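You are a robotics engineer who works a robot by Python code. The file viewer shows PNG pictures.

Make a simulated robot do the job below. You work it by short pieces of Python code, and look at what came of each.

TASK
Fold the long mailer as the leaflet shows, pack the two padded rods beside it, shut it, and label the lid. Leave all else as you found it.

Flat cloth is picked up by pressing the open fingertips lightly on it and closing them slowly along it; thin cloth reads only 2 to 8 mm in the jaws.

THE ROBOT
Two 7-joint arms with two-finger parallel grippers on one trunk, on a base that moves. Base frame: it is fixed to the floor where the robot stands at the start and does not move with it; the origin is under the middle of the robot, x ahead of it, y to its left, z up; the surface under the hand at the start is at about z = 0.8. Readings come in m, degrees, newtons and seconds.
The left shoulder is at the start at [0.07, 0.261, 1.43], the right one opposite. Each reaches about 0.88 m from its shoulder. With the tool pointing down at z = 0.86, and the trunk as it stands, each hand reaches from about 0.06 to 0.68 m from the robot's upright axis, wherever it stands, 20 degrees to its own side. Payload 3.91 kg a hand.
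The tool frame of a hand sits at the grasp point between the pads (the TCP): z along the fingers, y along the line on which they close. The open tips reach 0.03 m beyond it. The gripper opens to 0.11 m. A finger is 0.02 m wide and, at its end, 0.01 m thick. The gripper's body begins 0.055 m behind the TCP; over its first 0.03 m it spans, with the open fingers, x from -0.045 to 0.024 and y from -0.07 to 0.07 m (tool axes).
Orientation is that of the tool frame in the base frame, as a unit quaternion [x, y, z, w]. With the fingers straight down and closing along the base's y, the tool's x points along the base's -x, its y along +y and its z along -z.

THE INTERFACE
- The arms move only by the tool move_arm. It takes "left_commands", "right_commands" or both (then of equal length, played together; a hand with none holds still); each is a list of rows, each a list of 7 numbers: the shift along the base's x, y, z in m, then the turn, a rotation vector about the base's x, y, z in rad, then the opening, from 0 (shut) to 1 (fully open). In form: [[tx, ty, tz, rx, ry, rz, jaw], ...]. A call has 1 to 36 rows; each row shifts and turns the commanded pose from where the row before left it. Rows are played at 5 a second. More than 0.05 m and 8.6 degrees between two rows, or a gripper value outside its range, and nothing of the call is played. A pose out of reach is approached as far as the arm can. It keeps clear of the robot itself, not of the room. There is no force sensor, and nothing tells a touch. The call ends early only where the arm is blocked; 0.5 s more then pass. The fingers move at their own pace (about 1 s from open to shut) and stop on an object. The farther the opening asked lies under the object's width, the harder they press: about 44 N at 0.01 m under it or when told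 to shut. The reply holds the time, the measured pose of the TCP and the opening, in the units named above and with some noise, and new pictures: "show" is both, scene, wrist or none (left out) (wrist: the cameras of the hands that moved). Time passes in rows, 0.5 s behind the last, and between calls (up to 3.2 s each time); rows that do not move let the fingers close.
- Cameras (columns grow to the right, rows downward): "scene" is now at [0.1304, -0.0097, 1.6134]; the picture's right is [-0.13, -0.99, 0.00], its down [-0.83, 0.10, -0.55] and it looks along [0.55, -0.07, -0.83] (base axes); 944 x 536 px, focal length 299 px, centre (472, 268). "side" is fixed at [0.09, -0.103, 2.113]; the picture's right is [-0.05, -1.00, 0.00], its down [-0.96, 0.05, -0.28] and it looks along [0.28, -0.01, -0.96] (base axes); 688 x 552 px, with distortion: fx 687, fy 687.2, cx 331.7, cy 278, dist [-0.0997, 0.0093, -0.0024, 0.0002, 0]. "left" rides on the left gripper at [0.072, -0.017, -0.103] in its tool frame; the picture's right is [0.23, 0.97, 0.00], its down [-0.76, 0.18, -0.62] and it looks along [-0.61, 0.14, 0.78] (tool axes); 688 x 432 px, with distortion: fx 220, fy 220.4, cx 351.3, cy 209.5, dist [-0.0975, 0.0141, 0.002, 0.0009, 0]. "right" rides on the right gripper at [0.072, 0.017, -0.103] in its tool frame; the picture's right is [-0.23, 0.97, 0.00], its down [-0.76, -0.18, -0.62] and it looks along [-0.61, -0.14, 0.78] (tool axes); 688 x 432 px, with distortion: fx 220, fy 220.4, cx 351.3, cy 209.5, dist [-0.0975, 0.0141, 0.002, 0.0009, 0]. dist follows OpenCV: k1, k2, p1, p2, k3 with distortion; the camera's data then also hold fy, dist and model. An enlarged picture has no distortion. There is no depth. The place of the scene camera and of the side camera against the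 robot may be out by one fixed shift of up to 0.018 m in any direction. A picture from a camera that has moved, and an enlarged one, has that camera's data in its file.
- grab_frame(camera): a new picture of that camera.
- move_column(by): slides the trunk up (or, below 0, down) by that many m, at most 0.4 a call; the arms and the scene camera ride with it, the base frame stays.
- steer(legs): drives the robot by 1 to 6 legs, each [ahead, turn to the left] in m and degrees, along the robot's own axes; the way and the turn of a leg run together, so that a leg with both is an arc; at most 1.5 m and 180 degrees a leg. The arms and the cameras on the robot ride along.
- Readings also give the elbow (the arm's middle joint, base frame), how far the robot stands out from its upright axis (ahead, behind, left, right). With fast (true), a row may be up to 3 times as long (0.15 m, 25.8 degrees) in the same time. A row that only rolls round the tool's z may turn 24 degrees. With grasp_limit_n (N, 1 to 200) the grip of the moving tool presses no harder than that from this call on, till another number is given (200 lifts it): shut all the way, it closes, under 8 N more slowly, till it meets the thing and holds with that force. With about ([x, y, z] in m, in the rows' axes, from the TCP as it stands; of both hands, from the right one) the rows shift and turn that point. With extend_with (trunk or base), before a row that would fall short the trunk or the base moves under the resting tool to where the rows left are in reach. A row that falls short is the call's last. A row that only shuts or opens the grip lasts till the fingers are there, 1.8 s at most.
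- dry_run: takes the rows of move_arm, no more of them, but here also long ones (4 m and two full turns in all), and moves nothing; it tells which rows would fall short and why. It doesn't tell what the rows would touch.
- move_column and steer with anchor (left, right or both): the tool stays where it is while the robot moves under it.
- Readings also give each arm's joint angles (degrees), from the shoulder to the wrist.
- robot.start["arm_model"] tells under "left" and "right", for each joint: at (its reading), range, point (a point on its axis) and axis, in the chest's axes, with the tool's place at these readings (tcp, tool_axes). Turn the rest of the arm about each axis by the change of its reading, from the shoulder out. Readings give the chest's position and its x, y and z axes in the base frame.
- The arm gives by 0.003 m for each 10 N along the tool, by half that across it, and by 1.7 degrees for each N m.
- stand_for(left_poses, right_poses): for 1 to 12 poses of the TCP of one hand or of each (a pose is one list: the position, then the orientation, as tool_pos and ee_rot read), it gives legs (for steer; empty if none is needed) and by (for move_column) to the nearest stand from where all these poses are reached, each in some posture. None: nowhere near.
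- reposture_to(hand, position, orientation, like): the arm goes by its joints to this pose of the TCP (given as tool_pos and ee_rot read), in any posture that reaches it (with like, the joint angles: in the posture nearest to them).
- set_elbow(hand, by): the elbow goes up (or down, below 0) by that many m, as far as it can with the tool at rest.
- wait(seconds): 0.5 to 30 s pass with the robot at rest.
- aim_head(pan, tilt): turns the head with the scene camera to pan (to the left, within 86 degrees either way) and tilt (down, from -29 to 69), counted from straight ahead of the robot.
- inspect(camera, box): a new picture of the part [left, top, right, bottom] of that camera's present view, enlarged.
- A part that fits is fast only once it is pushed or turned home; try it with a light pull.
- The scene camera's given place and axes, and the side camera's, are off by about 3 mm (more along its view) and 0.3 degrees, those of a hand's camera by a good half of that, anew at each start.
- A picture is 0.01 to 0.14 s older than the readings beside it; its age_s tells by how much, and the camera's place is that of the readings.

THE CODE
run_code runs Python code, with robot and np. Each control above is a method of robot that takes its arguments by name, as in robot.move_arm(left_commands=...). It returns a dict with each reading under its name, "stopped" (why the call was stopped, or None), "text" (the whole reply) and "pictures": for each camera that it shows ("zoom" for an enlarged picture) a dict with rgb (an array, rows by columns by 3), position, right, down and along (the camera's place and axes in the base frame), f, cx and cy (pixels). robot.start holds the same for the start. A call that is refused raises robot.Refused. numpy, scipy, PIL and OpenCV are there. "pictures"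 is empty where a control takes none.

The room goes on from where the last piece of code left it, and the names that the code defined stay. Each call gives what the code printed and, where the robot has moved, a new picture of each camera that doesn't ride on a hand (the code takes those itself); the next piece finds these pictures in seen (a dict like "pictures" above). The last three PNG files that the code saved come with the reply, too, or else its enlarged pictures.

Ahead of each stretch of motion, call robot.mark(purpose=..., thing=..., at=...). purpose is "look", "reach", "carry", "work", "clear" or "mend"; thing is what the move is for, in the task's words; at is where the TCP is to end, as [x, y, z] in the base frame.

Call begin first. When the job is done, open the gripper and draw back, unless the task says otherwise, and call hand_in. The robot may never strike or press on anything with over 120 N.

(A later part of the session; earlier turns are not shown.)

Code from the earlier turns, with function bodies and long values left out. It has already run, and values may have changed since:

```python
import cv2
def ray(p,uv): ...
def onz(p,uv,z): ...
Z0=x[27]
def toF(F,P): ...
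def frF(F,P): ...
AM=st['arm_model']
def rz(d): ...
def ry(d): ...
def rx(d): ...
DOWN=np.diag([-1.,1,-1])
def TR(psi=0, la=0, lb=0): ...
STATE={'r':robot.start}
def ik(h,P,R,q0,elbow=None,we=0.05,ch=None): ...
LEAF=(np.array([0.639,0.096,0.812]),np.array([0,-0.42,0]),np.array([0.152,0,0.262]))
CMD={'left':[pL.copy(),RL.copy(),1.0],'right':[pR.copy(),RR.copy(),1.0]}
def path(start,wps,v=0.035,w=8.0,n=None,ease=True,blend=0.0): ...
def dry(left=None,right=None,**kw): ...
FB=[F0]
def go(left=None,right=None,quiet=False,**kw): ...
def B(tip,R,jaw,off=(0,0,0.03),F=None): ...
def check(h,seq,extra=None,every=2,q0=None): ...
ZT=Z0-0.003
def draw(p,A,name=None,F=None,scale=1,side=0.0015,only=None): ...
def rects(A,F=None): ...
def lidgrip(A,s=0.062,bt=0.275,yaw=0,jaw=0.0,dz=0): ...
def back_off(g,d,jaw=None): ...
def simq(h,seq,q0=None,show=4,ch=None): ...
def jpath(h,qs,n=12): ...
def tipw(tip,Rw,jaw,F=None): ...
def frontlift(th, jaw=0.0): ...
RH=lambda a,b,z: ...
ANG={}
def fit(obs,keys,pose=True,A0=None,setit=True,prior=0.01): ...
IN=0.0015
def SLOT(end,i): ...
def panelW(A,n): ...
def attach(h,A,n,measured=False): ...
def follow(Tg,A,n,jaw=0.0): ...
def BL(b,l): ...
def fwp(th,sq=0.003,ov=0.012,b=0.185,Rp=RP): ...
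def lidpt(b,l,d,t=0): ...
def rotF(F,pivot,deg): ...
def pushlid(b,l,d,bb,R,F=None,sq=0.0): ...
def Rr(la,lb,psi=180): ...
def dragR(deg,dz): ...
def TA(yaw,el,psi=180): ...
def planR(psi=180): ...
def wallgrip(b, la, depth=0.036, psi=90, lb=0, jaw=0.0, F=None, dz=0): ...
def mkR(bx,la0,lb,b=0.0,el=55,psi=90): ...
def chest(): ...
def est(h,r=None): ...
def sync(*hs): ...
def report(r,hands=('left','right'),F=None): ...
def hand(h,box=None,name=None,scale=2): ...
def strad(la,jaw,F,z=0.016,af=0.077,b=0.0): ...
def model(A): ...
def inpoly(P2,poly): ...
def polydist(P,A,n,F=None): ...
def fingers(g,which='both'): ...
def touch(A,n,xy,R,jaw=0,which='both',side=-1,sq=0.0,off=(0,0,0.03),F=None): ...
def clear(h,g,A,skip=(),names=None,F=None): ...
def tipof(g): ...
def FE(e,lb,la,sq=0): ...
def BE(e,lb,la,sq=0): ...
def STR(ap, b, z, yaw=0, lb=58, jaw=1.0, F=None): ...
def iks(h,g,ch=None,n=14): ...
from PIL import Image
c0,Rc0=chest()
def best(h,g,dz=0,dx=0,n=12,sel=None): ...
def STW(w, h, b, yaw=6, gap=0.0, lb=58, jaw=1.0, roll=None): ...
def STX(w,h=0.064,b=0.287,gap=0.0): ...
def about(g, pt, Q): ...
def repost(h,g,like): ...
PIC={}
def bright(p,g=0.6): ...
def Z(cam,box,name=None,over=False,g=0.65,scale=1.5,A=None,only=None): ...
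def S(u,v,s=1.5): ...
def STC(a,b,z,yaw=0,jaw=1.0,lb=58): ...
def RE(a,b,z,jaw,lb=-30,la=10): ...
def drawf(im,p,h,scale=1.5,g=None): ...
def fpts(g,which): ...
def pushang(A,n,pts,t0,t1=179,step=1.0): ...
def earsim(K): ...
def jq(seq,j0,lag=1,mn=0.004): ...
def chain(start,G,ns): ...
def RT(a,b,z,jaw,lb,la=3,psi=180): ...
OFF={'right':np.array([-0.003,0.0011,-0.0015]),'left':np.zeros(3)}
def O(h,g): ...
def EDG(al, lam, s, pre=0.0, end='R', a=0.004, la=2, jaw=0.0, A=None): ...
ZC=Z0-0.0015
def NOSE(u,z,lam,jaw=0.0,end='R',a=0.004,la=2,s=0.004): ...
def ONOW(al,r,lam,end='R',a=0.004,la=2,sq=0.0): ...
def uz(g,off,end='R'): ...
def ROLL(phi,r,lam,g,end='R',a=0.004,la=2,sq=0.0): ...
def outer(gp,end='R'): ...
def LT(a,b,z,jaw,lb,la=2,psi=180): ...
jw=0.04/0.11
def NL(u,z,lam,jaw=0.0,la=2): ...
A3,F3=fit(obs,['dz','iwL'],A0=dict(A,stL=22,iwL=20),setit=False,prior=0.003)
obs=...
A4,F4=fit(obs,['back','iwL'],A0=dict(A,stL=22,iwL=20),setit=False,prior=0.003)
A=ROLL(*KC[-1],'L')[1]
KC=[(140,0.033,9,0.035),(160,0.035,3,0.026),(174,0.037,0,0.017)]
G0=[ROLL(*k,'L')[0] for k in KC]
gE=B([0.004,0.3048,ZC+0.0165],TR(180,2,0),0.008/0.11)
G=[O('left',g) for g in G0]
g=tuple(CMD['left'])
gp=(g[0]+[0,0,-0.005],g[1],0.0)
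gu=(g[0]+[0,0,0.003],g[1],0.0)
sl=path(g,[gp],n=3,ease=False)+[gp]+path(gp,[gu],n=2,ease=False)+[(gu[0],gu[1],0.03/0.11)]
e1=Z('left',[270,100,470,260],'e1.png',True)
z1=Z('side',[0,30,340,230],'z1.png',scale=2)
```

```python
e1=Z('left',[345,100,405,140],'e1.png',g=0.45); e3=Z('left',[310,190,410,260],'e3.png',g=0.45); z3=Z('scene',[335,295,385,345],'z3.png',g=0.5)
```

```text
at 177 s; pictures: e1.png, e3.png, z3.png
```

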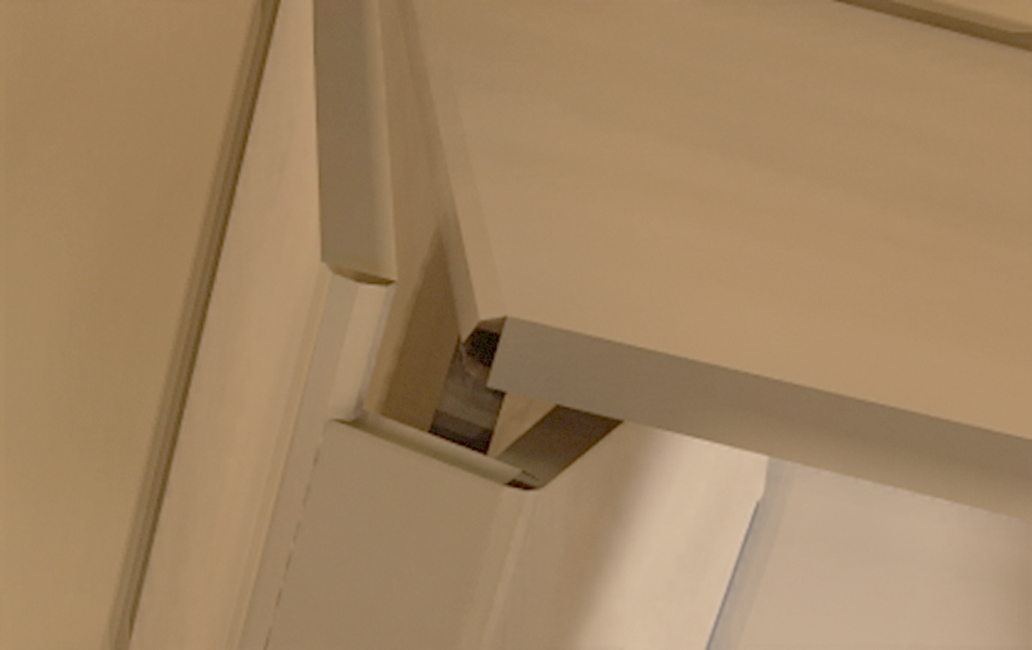

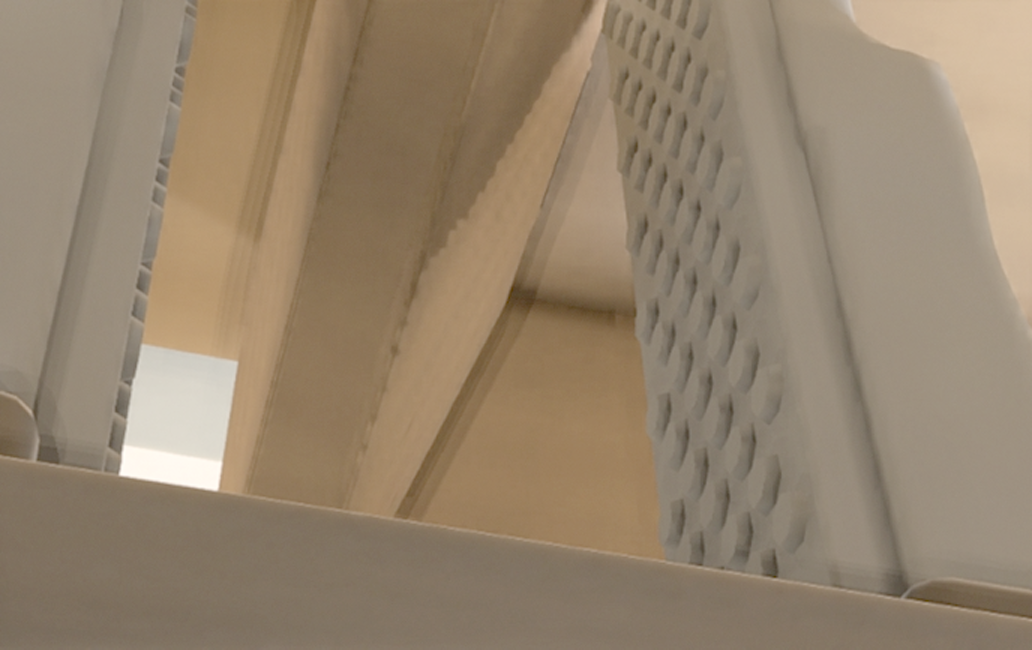

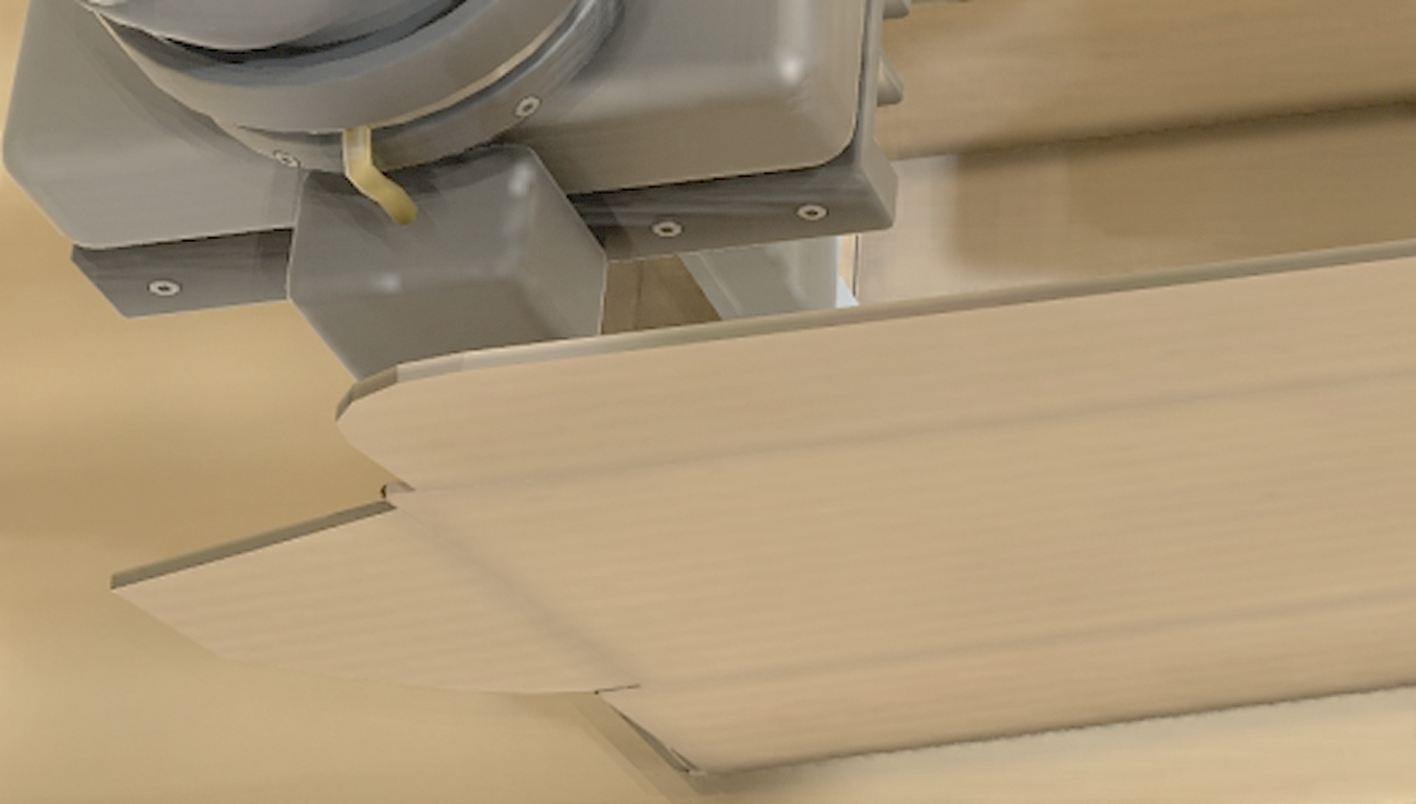

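```python
def ona(p,uv,a):
    o,v=ray(p,uv); o=toF(FB[0],o); v=FB[0][1].T@v; t=(a-o[0])/v[0]; return o+t*v-[0,0,ZC]
# find camera offset in a from the front wall's top corner (outer face, h=0.0525)
for a in (0.051,0.0525,0.054):
    P=[ona(e1,S(*uv),a+da) for uv,da in (((506,317),0.0035),((490,387),0.0005),((332,421),0),((515,483),0),((535,488),0),((326,264),0.0033),((392,282),0.0033),((768,456),-0.0035))]
    print(a,[(p[1].round(4),p[2].round(4)) for p in P])
import glob,os
fs=sorted(glob.glob('*_zoom.png'),key=os.path.getmtime); print(fs[-25:])
```

```text
0.051 [(np.float64(0.306), np.float64(0.0657)), (np.float64(0.3051), np.float64(0.0616)), (np.float64(0.3095), np.float64(0.0655)), (np.float64(0.3047), np.float64(0.0668)), (np.float64(0.3042), np.float64(0.0668)), (np.float64(0.3105), np.float64(0.0644)), (np.float64(0.3088), np.float64(0.0645)), (np.float64(0.2941), np.float64(0.0487))]
0.0525 [(np.float64(0.3068), np.float64(0.0709)), (np.float64(0.306), np.float64(0.0664)), (np.float64(0.31), np.float64(0.0701)), (np.float64(0.3056), np.float64(0.0713)), (np.float64(0.3051), np.float64(0.0713)), (np.float64(0.3111), np.float64(0.0696)), (np.float64(0.3095), np.float64(0.0697)), (np.float64(0.2954), np.float64(0.0535))]
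0.054 [(np.float64(0.3077), np.float64(0.0762)), (np.float64(0.3068), np.float64(0.0713)), (np.float64(0.3106), np.float64(0.0747)), (np.float64(0.3064), np.float64(0.0758)), (np.float64(0.3059), np.float64(0.0758)), (np.float64(0.3117), np.float64(0.0749)), (np.float64(0.3102), np.float64(0.075)), (np.float64(0.2966), np.float64(0.0584))]
[]
at 177 s; pictures: none, as the robot has not moved
```

```python
print(chest()[0], c0)
def bestb(h,g,dz=0,dx=0,yaw=0,n=14,dy=0):
    Rb=rz(yaw); s=iks(h,g,ch=(np.array([dx,dy,c0[2]+dz]),Rb),n=n); return [(round(x[0]),x[1],x[2]) for x in s[:2]]
for la in (20,30,40,48):
    g=B([-0.032,0.305,Z0+0.012],TR(180,la,0),0.1)
    for dz,dx,yaw in ((-0.044,0,0),(-0.12,0,0),(-0.044,0.1,0),(0,0.1,0),(-0.044,0.06,-20),(0,0.1,-30)):
        print(la,dz,dx,yaw,bestb('left',g,dz,dx,yaw,n=8))
```

```text
[-0.0019 -0.0018  1.3867] [-0.0005  0.001   1.4304]
20 -0.044 0 0 [(3, [74, -20, 128, 68, 57, 17, 39], [0.41, 0.15, 1.27]), (1, [80, 13, -146, 72, -40, 25, -25], [0.43, 0.33, 1.3])]
20 -0.12 0 0 [(1, [70, 26, -97, 76, -83, 2, -40], [0.4, 0.4, 1.19]), (1, [70, 26, -97, 76, -83, 2, -40], [0.4, 0.4, 1.19])]
20 -0.044 0.1 0 [(7, [57, 31, -96, 88, -77, -10, -34], [0.45, 0.43, 1.2]), (1, [52, 32, -87, 87, -83, -15, -36], [0.44, 0.43, 1.18])]
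20 0 0.1 0 [(5, [48, 29, -86, 77, -79, -17, -44], [0.43, 0.42, 1.2]), (4, [47, 29, -84, 77, -80, -18, -45], [0.43, 0.42, 1.2])]
20 -0.044 0.06 -20 [(9, [40, 54, -76, 97, -75, -14, -33], [0.47, 0.44, 1.2]), (1, [31, 52, -62, 96, -83, -18, -35], [0.45, 0.44, 1.18])]
20 0 0.1 -30 [(32, [48, 61, -115, 103, -40, -13, -27], [0.58, 0.39, 1.28]), (23, [17, 62, -67, 101, -61, -19, -35], [0.51, 0.43, 1.24])]
30 -0.044 0 0 [(1, [64, 7, -111, 30, -83, 19, -67], [0.41, 0.28, 1.21]), (1, [64, 7, -111, 30, -83, 19, -67], [0.41, 0.28, 1.21])]
30 -0.12 0 0 [(1, [74, 18, -111, 59, -83, 20, -49], [0.42, 0.35, 1.2]), (1, [74, 18, -111, 59, -83, 20, -49], [0.42, 0.35, 1.2])]
30 -0.044 0.1 0 [(1, [57, 26, -95, 74, -83, 0, -42], [0.47, 0.4, 1.19]), (1, [57, 26, -95, 74, -83, 0, -42], [0.47, 0.4, 1.19])]
30 0 0.1 0 [(1, [51, 22, -90, 61, -83, -5, -52], [0.45, 0.37, 1.2]), (1, [51, 22, -90, 61, -83, -5, -52], [0.45, 0.37, 1.2])]
30 -0.044 0.06 -20 [(1, [41, 49, -74, 85, -83, -5, -40], [0.48, 0.41, 1.19]), (1, [41, 49, -74, 85, -83, -5, -40], [0.48, 0.41, 1.19])]
30 0 0.1 -30 [(23, [31, 60, -84, 93, -61, -4, -36], [0.55, 0.4, 1.25]), (1, [7, 53, -41, 88, -83, -17, -44], [0.48, 0.41, 1.19])]
40 -0.044 0 0 [(3, [50, -6, -8, 5, 56, -100, 131], [0.38, 0.21, 1.17]), (1, [42, -3, -20, 23, 53, -114, 135], [0.34, 0.23, 1.13])]
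40 -0.12 0 0 [(5, [75, 2, -142, 39, -79, 55, -61], [0.43, 0.26, 1.19]), (3, [77, 3, -144, 42, -75, 55, -56], [0.43, 0.26, 1.2])]
40 -0.044 0.1 0 [(2, [62, -20, 110, 58, 82, 18, 53], [0.49, 0.16, 1.21]), (1, [61, 18, -109, 57, -83, 17, -51], [0.49, 0.35, 1.2])]
40 0 0.1 0 [(12, [61, 10, -125, 47, -72, 30, -52], [0.49, 0.3, 1.23]), (1, [56, 10, -110, 38, -83, 18, -62], [0.48, 0.3, 1.21])]
40 -0.044 0.06 -20 [(1, [49, 44, -89, 71, -83, 10, -47], [0.51, 0.37, 1.2]), (1, [49, 44, -89, 71, -83, 10, -47], [0.51, 0.37, 1.2])]
40 0 0.1 -30 [(1, [20, 51, -58, 76, -83, -3, -49], [0.52, 0.38, 1.2])]
48 -0.044 0 0 [(3, [48, 0, 3, 10, -11, -107, -169], [0.37, 0.26, 1.16]), (3, [48, 0, 3, 11, -11, -107, -169], [0.37, 0.26, 1.16])]
48 -0.12 0 0 []
48 -0.044 0.1 0 [(7, [66, 6, -140, 48, -70, 49, -50], [0.51, 0.28, 1.21]), (2, [63, 5, -132, 39, -82, 43, -61], [0.5, 0.27, 1.19])]
48 0 0.1 0 [(5, [40, 5, 14, 7, -70, -105, -115], [0.43, 0.3, 1.16]), (1, [36, -5, -23, 15, 70, -114, 119], [0.42, 0.22, 1.14])]
48 -0.044 0.06 -20 [(11, [60, 36, -118, 63, -73, 33, -48], [0.54, 0.32, 1.22]), (1, [55, 37, -104, 58, -83, 25, -54], [0.53, 0.32, 1.2])]
48 0 0.1 -30 [(1, [30, 48, -75, 64, -83, 10, -54], [0.55, 0.34, 1.2]), (1, [30, 48, -75, 64, -83, 10, -54], [0.55, 0.34, 1.2])]
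at 177 s; pictures: none, as the robot has not moved
```

```python
gl=tuple(CMD['left']); gr=tuple(CMD['right']); print(tipof(gl),tipof(gr))
pc=[0.053,0,ZC]
g1=O('left',B([0.026,0.3048,ZC+0.023],TR(180,2,0),0.014/0.11)); g1c=(g1[0],g1[1],0.0); g2=(g1[0]+[0,0,-0.022],g1[1],0.0)
r1=about(gr,pc,ry(4.5)); r2=about(gr,pc,ry(-2.8))
sl=path((gl[0],gl[1],0.024/0.11),[(g1[0],g1[1],0.024/0.11)],n=3,ease=False); sl=[(p,R,0.024/0.11) for p,R,j in sl]+[g1c,g1c,g1c,g1c]; sr=path(gr,[r1],n=3,ease=False)+[r1]*4
sl+=path(g1c,[g2],n=8,ease=False)+[g2]; sr+=[r1]*4+path(r1,[r2],n=4,ease=False)+[r2]
check('left',sl); check('right',sr); dry(sl,sr)
robot.mark(purpose='work',thing='left inner wall of the mailer (tabs into slots)',at=g2[0].round(3).tolist())
r=go(sl,sr)
e1=Z('left',[320,130,420,200],'e1.png',g=0.45)
```

```text
[0.003 0.304 0.018] [0.054 0.074 0.013]
left end q [  66.   25. -107.   70.  -59.  -10.  -44.] elbow [0.391 0.389 1.236]
  f+-z -0.001@14; f--z -0.001@14
right end q [ 61.  -5. -94.  45. -60. -15.  45.] elbow [ 0.395 -0.198  1.205]
  f--z 0.011@2; f+-z 0.011@14
left n 16 max step 0.0074 0.0
right n 16 max step 0.0014 1.8
every row is in reach
left tip [0.0293 0.3039 0.0182] give mm [ 3.8  0.2 18.7] rot [ 0.3 -0.9  0.2] w 0.0072 q [68, 26, -106, 72, -60, -11, -43] elb [0.4  0.39 1.25]
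right tip [0.0532 0.0736 0.0175] give mm [0.5 0.  4.5] rot [-0.1  0.4 -0.4] w 0.0021 q [60, -5, -89, 44, -63, -19, 42] elb [ 0.39 -0.19  1.2 ]
t 180.7 chest [-0.0037, -0.0013, 1.3859] stopped None
at 181 s; pictures: scene, side, e1.png
```

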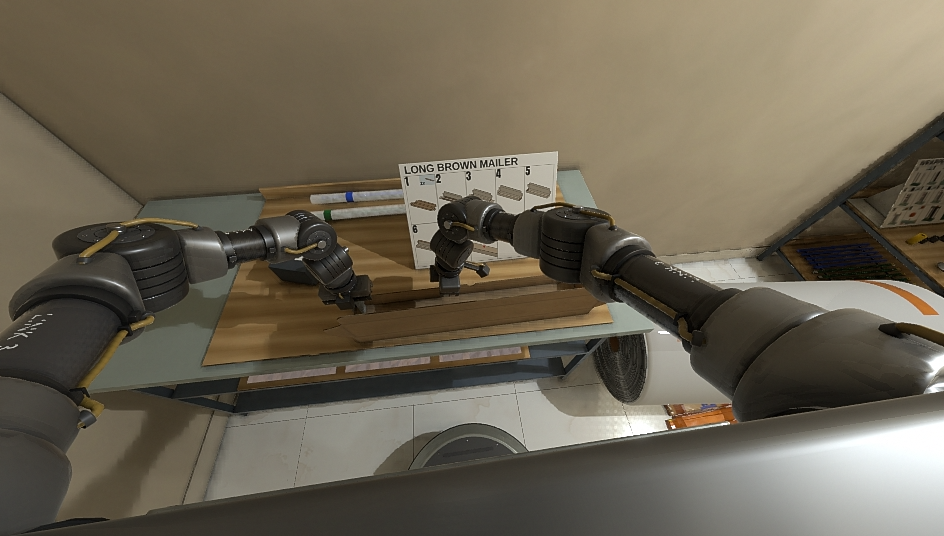

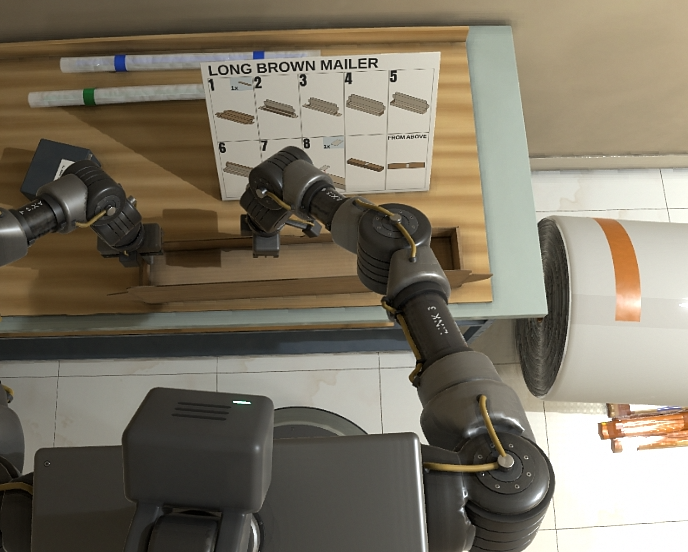

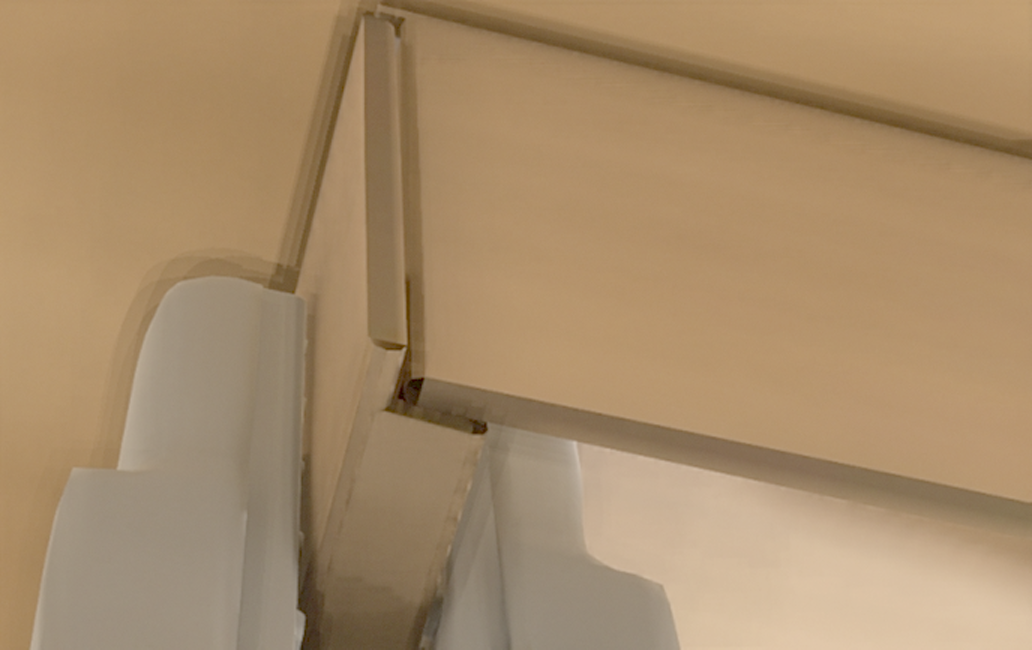

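```python
gu=(g1[0]+[0,0,-0.004],g1[1],0.0)
sl=path(g2,[gu],n=4,ease=False)+[gu,(gu[0],gu[1],0.026/0.11)]; sr=path(r2,[gr],n=3,ease=False)
robot.mark(purpose='clear',thing='left end wall of the mailer',at=gu[0].round(3).tolist())
r=go(sl,sr)
e1=Z('left',[290,120,450,250],'e1.png',g=0.45)
```

```text
left tip [0.0254 0.3035 0.0163] give mm [ 0.2 -0.1 -1.2] rot [ 0.1 -0.3  0.1] w 0.0264 q [68, 26, -106, 74, -61, -11, -42] elb [0.4  0.4  1.24]
right tip [0.053  0.0734 0.0168] give mm [-0.5 -0.2  3.8] rot [-0.1  0.1 -0.2] w 0.0023 q [61, -7, -88, 39, -64, -16, 40] elb [ 0.4  -0.18  1.2 ]
t 182.5 chest [-0.0016, -0.0005, 1.3849] stopped None
at 183 s; pictures: scene, side, e1.png
```

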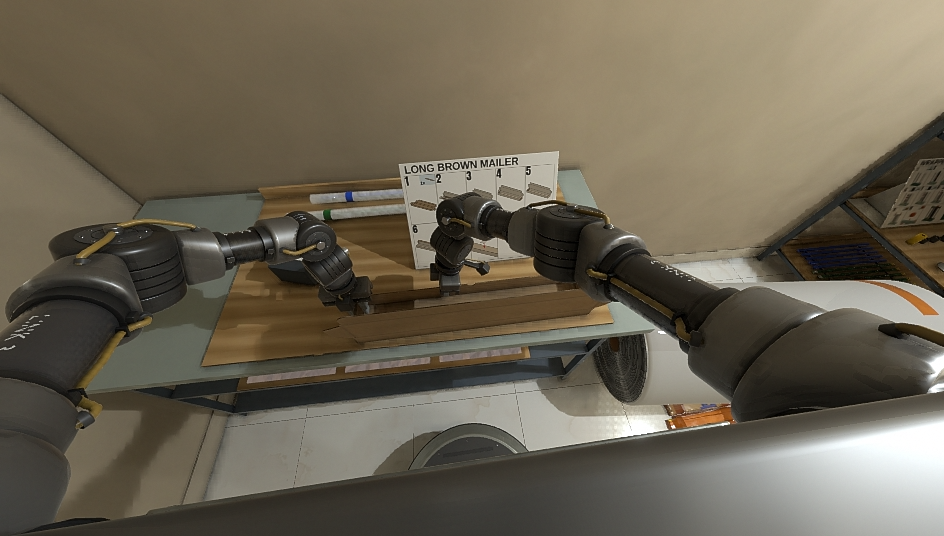

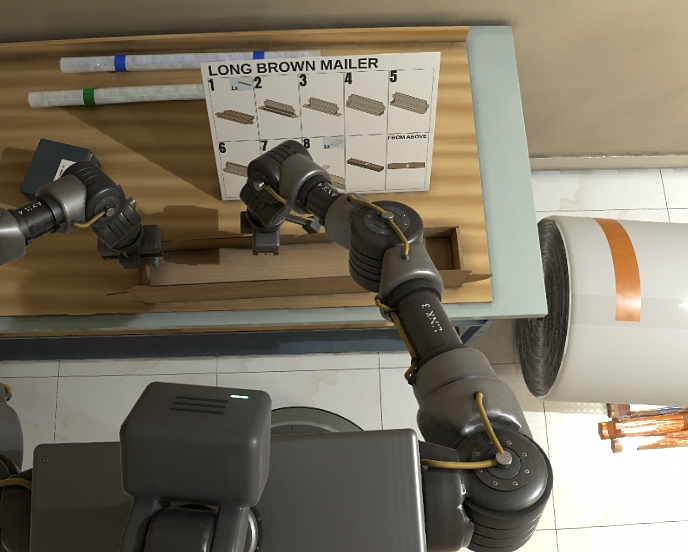

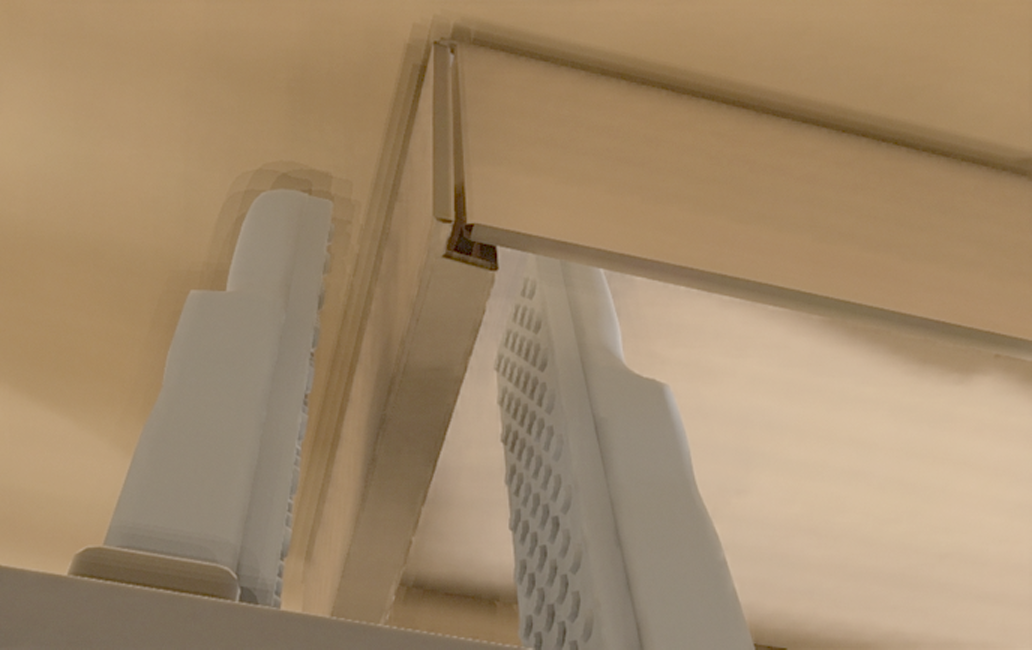

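```python
ra=Z('side',[20,40,135,120],'ra.png',g=0.9); rb=Z('side',[190,35,330,125],'rb.png',g=0.9); rc_=Z('scene',[300,180,420,240],'rc.png',g=0.9,scale=1.2)
```

```text
at 183 s; pictures: ra.png, rb.png, rc.png
```

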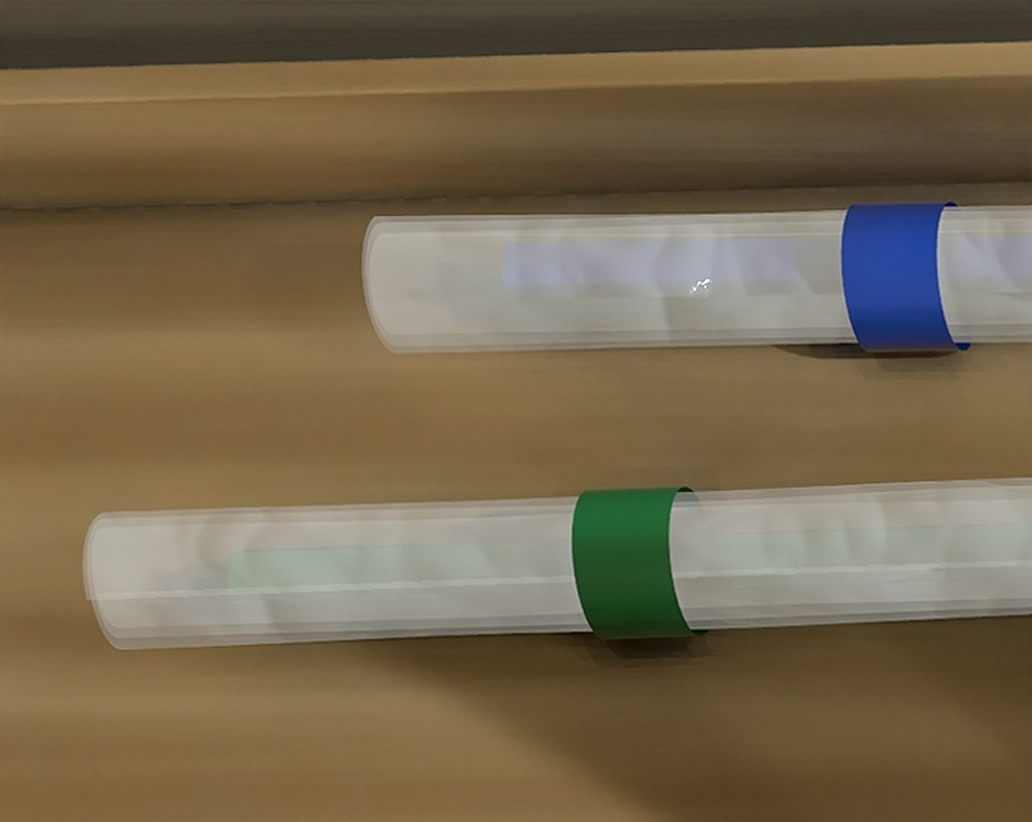

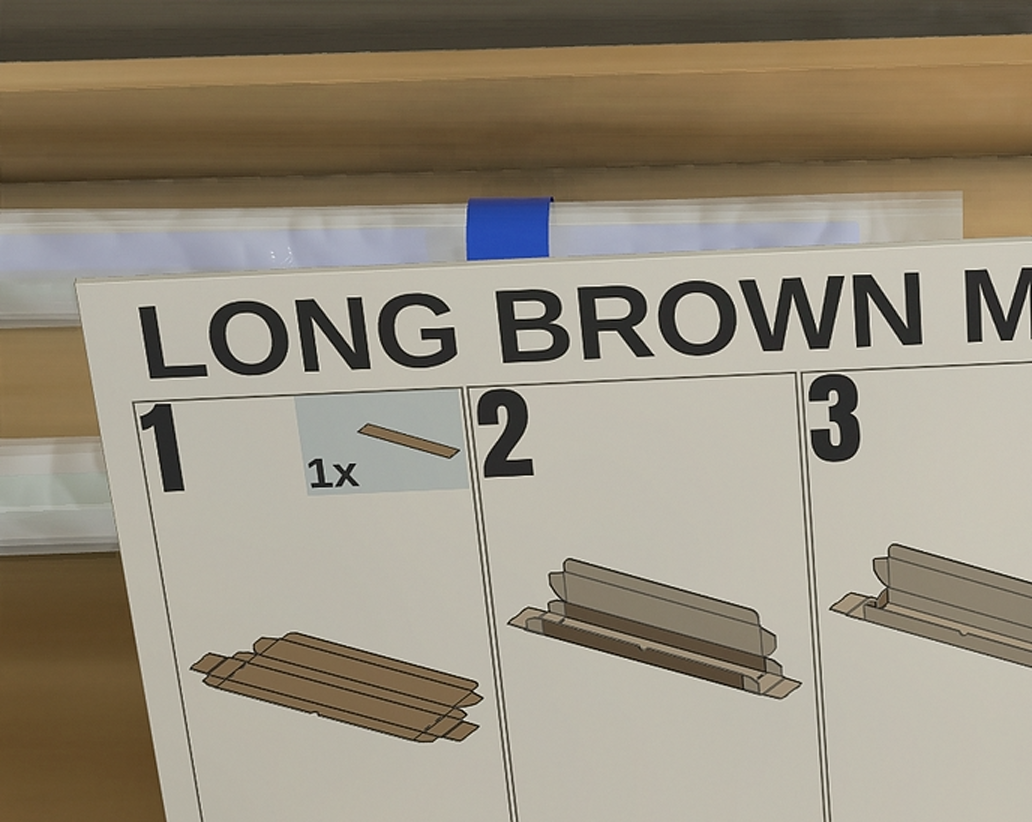

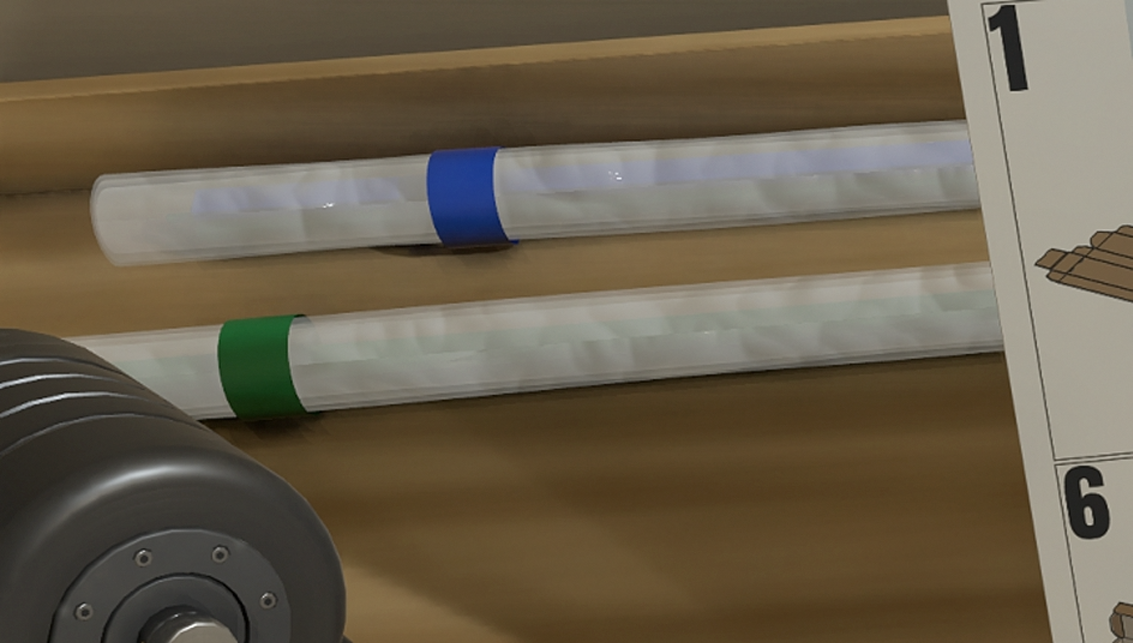

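```python
def rodpt(p,uv1,uv2,s=1.5,z=None):
    o,v1=ray(p,S(*uv1,s)); _,v2=ray(p,S(*uv2,s)); v1=v1/np.linalg.norm(v1); v2=v2/np.linalg.norm(v2); v=(v1+v2)/np.linalg.norm(v1+v2)
    R=0.0185
    for k in range(4):
        t=((ZT+R)-o[2])/v[2]; R=t*np.sin(np.arccos(v1@v2)/2)
    return (o+t*v).round(4),round(2*R,4)
print('blue L',rodpt(ra,(377,216),(399,352))); print('blue band',rodpt(ra,(900,203),(918,350)),'scene',rodpt(rc_,(468,148),(483,246),1.2),rodpt(rc_,(102,175),(120,266),1.2))
print('blue mid',rodpt(rb,(3,210),(15,327)),'scene',rodpt(rc_,(960,121),(971,208),1.2))
print('blue R far edge',onz(rb,S(962,192),ZT+0.0185+0.0185*0.53),'band2',onz(rb,S(511,198),ZT+0.0185+0.0185*0.53))
print('green L',rodpt(ra,(104,514),(125,649))); print('green band',rodpt(ra,(637,488),(654,636)),'scene',rodpt(rc_,(264,316),(280,416),1.2))
print('green mid',rodpt(rb,(50,437),(62,553)),'scene',rodpt(rc_,(980,261),(991,352),1.2))
print('lip foot',onz(ra,S(20,209),ZT),onz(rb,S(900,160),ZT))
for z in (0.84,0.85,0.86): print(z,onz(ra,S(20,104),z),onz(ra,S(20,69),z),onz(rc_,S(500,64,1.2),z))
print(LEAF)
Image.fromarray(cv2.resize(bright(PIC['rodA'])['rgb'],None,fx=1.5,fy=1.5)).save('rodA.png')
```

```text
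blue L (array([0.9753, 0.4485, 0.8242]), np.float64(0.033))
blue band (array([0.9699, 0.3158, 0.8255]), np.float64(0.0356)) scene (array([0.9697, 0.3165, 0.8255]), np.float64(0.0356)) (array([0.9758, 0.45  , 0.8242]), np.float64(0.033))
blue mid (array([0.9659, 0.1643, 0.8242]), np.float64(0.0328)) scene (array([0.966 , 0.1358, 0.8237]), np.float64(0.0319))
blue R far edge [ 0.9695 -0.117   0.8361] band2 [0.9741 0.0151 0.8361]
green L (array([0.8932, 0.5116, 0.8241]), np.float64(0.0327))
green band (array([0.8911, 0.3785, 0.8256]), np.float64(0.0358)) scene (array([0.8915, 0.38  , 0.8253]), np.float64(0.0351))
green mid (array([0.8897, 0.1501, 0.824 ]), np.float64(0.0325)) scene (array([0.89  , 0.1284, 0.8239]), np.float64(0.0324))
lip foot [1.0139 0.5521 0.8078] [ 1.0011 -0.0992  0.8078]
0.84 [1.0218 0.5383 0.84  ] [1.0322 0.5392 0.84  ] [1.0258 0.3079 0.84  ]
0.85 [1.0144 0.5333 0.85  ] [1.0247 0.5341 0.85  ] [1.0133 0.3035 0.85  ]
0.86 [1.0071 0.5282 0.86  ] [1.0173 0.529  0.86  ] [1.0009 0.2991 0.86  ]
(array([0.639, 0.096, 0.812]), array([ 0.  , -0.42,  0.  ]), array([0.152, 0.   , 0.262]))
at 183 s; pictures: rodA.png
```

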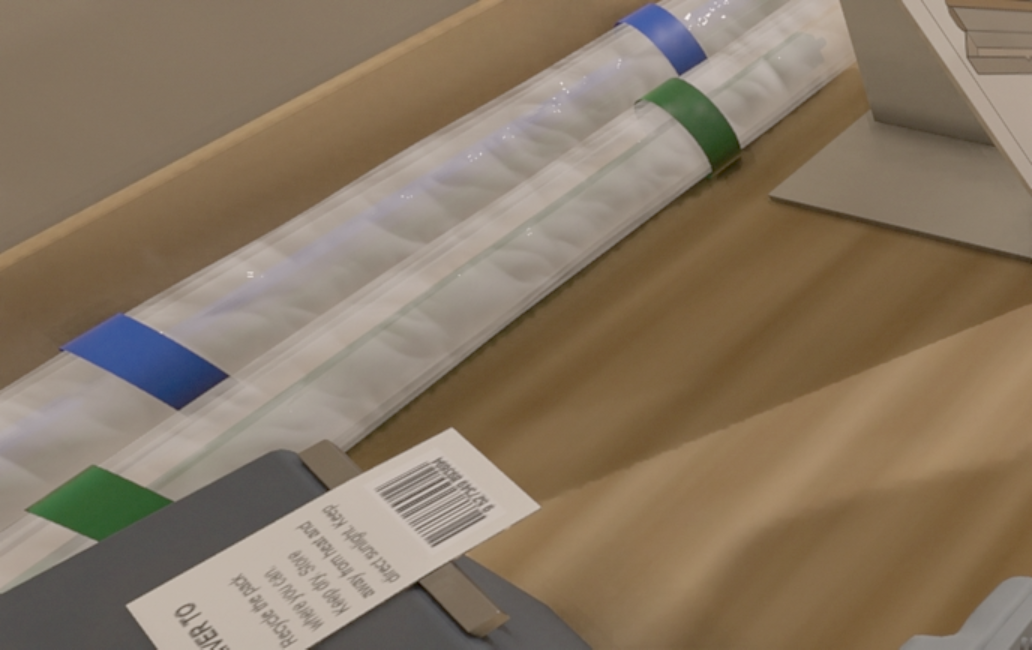

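```python
print(onz(PIC['rodA'],S(770,197),ZT+0.002),onz(PIC['rodA'],S(872,118),ZT+0.002))
ROD={'blue':(np.array([0.9662,0.166,0.8248]),np.degrees(np.arctan(-0.034))),'green':(np.array([0.8905,0.2286,0.8248]),np.degrees(np.arctan(-0.009)))}
def rodgrip(c,yaw,tau,jaw,d=0.008,psi=-90,lb=0):
    R=rz(yaw)@ry(-tau)@rx(-lb)@rz(psi)@DOWN
    return (np.array(c)+R@[0,0,d-0.03],R,jaw)
pick=rodgrip(*ROD['blue'],13,0.42); place=rodgrip(frF(FB[0],[-0.02,0,Z0+0.018]),0,-4,0.3)
print(STATE['r']['stands out'], AM['left']['point'][:2])
import itertools
def marg(h,g,ch,seeds):
    rg=np.array(AM[h]['range']); bst=(-1,None,None)
    for q0 in seeds:
        q,e,er,pts=ik(h,g[0],g[1],q0,ch=ch)
        if e<0.001 and er<0.3:
            m=float(np.minimum(q-rg[:,0],rg[:,1]-q).min())
            if m>bst[0]: bst=(round(m),q.round(0).astype(int).tolist(),pts[3].round(2).tolist())
    return bst
seeds=[[70,30,-110,50,-50,10,50],[80,40,-120,70,-40,0,60],[50,50,-90,70,-60,-20,50],[60,20,-60,30,-60,-40,20],[40,20,-10,40,0,-90,-40],[80,50,-130,90,-30,0,80]]
for dx,yaw in ((0.1,0),(0.1,-20),(0.1,-30),(0.1,-40),(0.1,-55)):
    for dz in (-0.1,-0.18,-0.26):
        ch=(np.array([dx,0,1.43+dz]),rz(yaw)); print(dx,yaw,dz,marg('left',pick,ch,seeds),marg('left',place,ch,seeds))
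```

```text
[0.8298 0.0981 0.8098] [0.8252 0.0117 0.8098]
[0.617, 0.284, 0.478, 0.324] [[0.0697, 0.1878, 0.0001], [0.0697, 0.2602, 0.0001]]
0.1 0 -0.1 (-1, None, None) (12, [72, -11, -113, 83, -68, -11, 95], [0.51, 0.16, 1.21])
0.1 0 -0.18 (-1, None, None) (11, [85, -12, -113, 94, -68, -3, 106], [0.53, 0.16, 1.2])
0.1 0 -0.26 (-1, None, None) (12, [95, -11, -108, 102, -69, 5, 112], [0.54, 0.16, 1.19])
0.1 -20 -0.1 (-1, None, None) (20, [74, 8, -116, 103, -64, -18, 113], [0.6, 0.12, 1.21])
0.1 -20 -0.18 (-1, None, None) (18, [85, 8, -115, 115, -66, -11, 124], [0.62, 0.12, 1.21])
0.1 -20 -0.26 (25, [65, 17, 4, 27, -19, -80, -70], [0.61, 0.21, 1.05]) (21, [101, 6, -118, 123, -59, -1, 133], [0.61, 0.11, 1.23])
0.1 -30 -0.1 (-1, None, None) (24, [75, 18, -120, 112, -60, -23, 121], [0.64, 0.09, 1.22])
0.1 -30 -0.18 (35, [50, 26, 14, 37, -26, -78, -64], [0.62, 0.2, 1.06]) (19, [85, 18, -117, 124, -65, -17, 133], [0.65, 0.08, 1.2])
0.1 -30 -0.26 (22, [51, 24, 21, 51, -25, -93, -69], [0.62, 0.19, 0.98]) (11, [98, 18, -115, 133, -65, -7, 141], [0.65, 0.08, 1.21])
0.1 -40 -0.1 (32, [38, 35, 22, 34, -29, -66, -61], [0.63, 0.2, 1.11]) (24, [73, 28, -121, 120, -60, -29, 127], [0.67, 0.06, 1.21])
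0.1 -40 -0.18 (31, [81, 55, -116, 45, -51, 11, 37], [0.69, 0.23, 1.2]) (11, [83, 28, -117, 133, -67, -23, 141], [0.68, 0.05, 1.19])
0.1 -40 -0.26 (22, [92, 59, -114, 52, -62, 7, 36], [0.69, 0.25, 1.17]) (2, [104, 23, -127, 142, -56, -14, 149], [0.67, 0.03, 1.24])
0.1 -55 -0.1 (43, [47, 72, -88, 45, -41, 9, 34], [0.7, 0.2, 1.23]) (14, [66, 44, -120, 130, -58, -39, 132], [0.7, 0.02, 1.2])
0.1 -55 -0.18 (37, [75, 81, -110, 59, -47, 7, 38], [0.7, 0.24, 1.22]) (1, [93, 33, -146, 143, -44, -36, 146], [0.7, -0.07, 1.24])
0.1 -55 -0.26 (21, [103, 86, -121, 64, -63, 2, 34], [0.69, 0.26, 1.17]) (-1, None, None)
at 183 s; pictures: none, as the robot has not moved
```

```python
ANG.update(front=90,back=82,lid=0.8,tuck=0)
def LP(h,b,n,lean,jaw,end='L',panel='lid',A=None,off=(0,0,0.03)):
    # tool point off at height h along the panel, b along the box, n toward its inner side; closing line square to the panel
    A=A or ANG; sg=1 if end=='L' else -1; M=model(A)[panel][0]; Th=A['back']+A['lid']+(A.get('tuck',0) if panel=='tuck' else 0)
    R=ry(Th-90)@TR(-90*sg,0,sg*lean); p=M[:3,:3]@np.array([-h,sg*b,n])+M[:3,3]
    return B(p,R,jaw,off)
def TK(t,jaw=0,lean=68,b=0.268,h=0.02): return LP(h,b,0,lean,jaw,'L','tuck',dict(ANG,tuck=t))
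chn=chest()
seedsL=[[55,45,-110,60,0,50,40],[50,60,-100,80,0,40,20],[40,60,-70,80,-30,30,20],[60,50,-130,70,20,50,60]]
for lean in (58,68,80):
    print(lean,[marg('left',TK(t,0,lean),chn,seedsL) for t in (0,30,60)], marg('left',LP(0.062,0.268,0,lean,0),chn,seedsL))
    print('   R',best('right',LP(0.062,0.268,0,lean,0,'R'),-0.044,n=8),best('right',LP(0.062,0.335,-0.035,lean,0,'R'),-0.044,n=8))
for t in (0,30,62): print(clear('left',TK(t,0.003/0.11),dict(ANG,tuck=t),skip=('tuck',)))
```

```text
58 [(37, [40, 63, -71, 107, -34, 19, 29], [0.21, 0.58, 1.24]), (44, [66, 54, -103, 93, -32, 41, 56], [0.29, 0.55, 1.28]), (38, [68, 42, -109, 71, -43, 66, 68], [0.35, 0.49, 1.26])] (48, [37, 57, -73, 96, -33, 22, 22], [0.22, 0.56, 1.21])
   R [(56, [49, 65, -91, 85, -27, 41, 18], [0.21, -0.59, 1.26]), (20, [23, 57, -40, 79, -64, 31, -2], [0.18, -0.56, 1.19])] [(36, [32, 67, -66, 77, -48, 46, -1], [0.17, -0.6, 1.25]), (32, [30, 66, -61, 76, -52, 45, -3], [0.17, -0.59, 1.24])]
68 [(44, [36, 61, -70, 100, -30, 32, 25], [0.2, 0.58, 1.22]), (48, [59, 56, -99, 90, -24, 47, 56], [0.27, 0.56, 1.26]), (47, [59, 47, -99, 74, -37, 65, 72], [0.31, 0.51, 1.24])] (54, [35, 55, -73, 88, -30, 36, 18], [0.21, 0.55, 1.19])
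   R [(55, [43, 61, -85, 75, -29, 55, 13], [0.22, -0.57, 1.23]), (40, [53, 61, -107, 77, -7, 57, 26], [0.23, -0.58, 1.25])] [(29, [37, 61, -73, 63, -55, 62, -11], [0.2, -0.58, 1.23]), (8, [34, 57, -60, 54, -76, 56, -27], [0.21, -0.56, 1.2])]
80 [(53, [33, 57, -69, 91, -27, 47, 21], [0.2, 0.56, 1.2]), (54, [49, 56, -93, 86, -14, 55, 58], [0.25, 0.55, 1.23]), (51, [47, 50, -87, 76, -27, 64, 78], [0.26, 0.53, 1.21])] (56, [33, 51, -73, 77, -28, 53, 14], [0.22, 0.53, 1.17])
   R [(42, [41, 54, -86, 61, -29, 73, 8], [0.23, -0.55, 1.2]), (33, [41, 51, -79, 55, -51, 73, -9], [0.24, -0.54, 1.19])] [(32, [41, 59, -98, 57, -3, 83, 23], [0.21, -0.57, 1.21]), (31, [41, 58, -96, 55, -19, 84, 11], [0.22, -0.56, 1.21])]
f+/lid 9 f-/lid 9 f+/sfL 20 f-/sfL 20
f+/lid 9 f-/lid 9 f+/sfL 20 f-/sfL 20
f+/lid 9 f-/lid 9 f+/sfL 19 f-/sfL 19
at 183 s; pictures: none, as the robot has not moved
```

```python
import inspect as _i
names=[k for k,v in globals().items() if callable(v) and getattr(v,'__module__',None) in ('__main__',None,'builtins') and hasattr(v,'__code__')]
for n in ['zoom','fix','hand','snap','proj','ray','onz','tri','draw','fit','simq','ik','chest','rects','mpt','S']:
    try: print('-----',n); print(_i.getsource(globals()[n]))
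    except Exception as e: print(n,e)
p=Z('scene',[230,90,690,420],'a.png',over=True)
p=Z('side',[60,0,560,400],'b.png',over=True)
p=Z('left',[0,0,688,432],'c.png',over=True)
```

```text
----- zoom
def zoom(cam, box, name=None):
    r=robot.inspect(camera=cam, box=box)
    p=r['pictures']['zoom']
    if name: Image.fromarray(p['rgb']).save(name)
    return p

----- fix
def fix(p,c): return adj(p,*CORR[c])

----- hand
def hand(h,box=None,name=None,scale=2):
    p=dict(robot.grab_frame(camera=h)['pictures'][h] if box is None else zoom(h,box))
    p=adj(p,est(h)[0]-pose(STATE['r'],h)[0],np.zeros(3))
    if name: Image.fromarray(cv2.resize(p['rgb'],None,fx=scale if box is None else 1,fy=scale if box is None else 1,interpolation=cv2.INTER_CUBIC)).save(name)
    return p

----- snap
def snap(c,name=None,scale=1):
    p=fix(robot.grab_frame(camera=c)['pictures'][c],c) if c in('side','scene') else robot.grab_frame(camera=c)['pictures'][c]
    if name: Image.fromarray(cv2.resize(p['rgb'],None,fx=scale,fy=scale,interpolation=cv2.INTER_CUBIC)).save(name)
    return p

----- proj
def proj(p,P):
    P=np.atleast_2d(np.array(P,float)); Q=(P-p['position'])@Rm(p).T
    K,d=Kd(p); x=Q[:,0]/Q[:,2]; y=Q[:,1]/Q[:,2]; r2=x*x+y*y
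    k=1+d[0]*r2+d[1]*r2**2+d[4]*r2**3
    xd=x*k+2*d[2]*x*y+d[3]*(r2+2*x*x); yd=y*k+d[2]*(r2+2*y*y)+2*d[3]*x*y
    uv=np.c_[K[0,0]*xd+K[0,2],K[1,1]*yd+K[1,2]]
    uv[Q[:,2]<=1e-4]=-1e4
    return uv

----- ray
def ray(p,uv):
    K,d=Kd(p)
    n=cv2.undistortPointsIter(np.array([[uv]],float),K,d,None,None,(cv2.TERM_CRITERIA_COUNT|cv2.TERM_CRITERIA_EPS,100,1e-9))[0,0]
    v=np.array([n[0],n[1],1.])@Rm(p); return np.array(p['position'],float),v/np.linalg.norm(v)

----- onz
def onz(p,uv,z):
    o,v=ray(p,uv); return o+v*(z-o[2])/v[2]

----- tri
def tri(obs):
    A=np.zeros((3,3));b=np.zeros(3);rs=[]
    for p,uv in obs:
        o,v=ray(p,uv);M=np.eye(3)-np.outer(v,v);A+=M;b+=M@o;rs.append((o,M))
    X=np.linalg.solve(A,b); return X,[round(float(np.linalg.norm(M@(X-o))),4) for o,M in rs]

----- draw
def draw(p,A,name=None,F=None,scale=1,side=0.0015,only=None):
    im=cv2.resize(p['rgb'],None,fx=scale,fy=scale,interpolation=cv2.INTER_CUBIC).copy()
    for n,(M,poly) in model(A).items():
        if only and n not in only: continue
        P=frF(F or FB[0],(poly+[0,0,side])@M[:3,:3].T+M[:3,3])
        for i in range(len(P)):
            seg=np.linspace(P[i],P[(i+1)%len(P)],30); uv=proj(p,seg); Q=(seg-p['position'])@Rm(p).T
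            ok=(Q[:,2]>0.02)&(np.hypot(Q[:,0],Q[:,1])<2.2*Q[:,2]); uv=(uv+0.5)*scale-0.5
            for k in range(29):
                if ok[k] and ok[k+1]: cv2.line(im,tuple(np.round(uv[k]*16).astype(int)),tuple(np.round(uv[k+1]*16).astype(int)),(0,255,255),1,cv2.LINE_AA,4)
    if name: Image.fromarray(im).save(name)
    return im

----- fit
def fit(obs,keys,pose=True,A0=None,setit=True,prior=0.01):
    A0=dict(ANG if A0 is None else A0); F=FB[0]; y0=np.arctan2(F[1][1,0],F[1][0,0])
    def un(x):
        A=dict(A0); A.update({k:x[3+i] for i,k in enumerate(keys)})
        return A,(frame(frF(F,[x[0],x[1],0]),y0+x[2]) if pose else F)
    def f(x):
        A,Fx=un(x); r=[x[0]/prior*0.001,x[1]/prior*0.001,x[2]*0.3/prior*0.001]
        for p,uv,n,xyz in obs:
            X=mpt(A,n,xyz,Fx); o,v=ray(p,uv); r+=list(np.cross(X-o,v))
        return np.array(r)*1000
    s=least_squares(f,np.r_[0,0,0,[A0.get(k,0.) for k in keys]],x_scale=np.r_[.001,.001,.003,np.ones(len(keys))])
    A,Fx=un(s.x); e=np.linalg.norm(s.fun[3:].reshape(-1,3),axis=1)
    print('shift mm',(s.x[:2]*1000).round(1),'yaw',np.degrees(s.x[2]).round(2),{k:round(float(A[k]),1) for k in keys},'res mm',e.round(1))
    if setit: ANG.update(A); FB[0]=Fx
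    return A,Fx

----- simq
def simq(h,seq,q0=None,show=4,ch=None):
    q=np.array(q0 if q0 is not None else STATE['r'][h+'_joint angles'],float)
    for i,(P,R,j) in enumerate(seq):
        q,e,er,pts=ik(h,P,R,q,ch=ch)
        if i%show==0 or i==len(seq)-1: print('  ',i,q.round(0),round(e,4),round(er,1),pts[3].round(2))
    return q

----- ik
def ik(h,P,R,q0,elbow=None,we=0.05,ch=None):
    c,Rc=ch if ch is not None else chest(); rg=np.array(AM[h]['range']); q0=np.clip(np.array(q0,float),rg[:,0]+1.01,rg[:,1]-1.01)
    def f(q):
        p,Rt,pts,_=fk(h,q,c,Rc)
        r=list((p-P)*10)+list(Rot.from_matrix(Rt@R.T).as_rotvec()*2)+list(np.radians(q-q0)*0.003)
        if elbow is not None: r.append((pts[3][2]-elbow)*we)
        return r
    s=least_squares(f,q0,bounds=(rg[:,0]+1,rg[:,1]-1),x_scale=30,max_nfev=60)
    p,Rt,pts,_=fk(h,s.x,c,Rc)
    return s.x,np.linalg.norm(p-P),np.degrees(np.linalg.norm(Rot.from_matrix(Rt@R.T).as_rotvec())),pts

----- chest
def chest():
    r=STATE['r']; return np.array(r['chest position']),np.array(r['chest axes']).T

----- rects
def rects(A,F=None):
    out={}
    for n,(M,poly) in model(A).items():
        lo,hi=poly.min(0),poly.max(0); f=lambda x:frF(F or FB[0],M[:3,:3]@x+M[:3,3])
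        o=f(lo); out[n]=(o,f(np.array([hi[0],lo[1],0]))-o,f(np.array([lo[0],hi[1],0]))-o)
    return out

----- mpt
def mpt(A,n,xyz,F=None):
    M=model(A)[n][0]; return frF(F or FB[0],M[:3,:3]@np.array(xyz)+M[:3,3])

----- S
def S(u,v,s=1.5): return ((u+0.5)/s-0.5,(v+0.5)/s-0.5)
at 183 s; pictures: a.png, b.png, c.png
```

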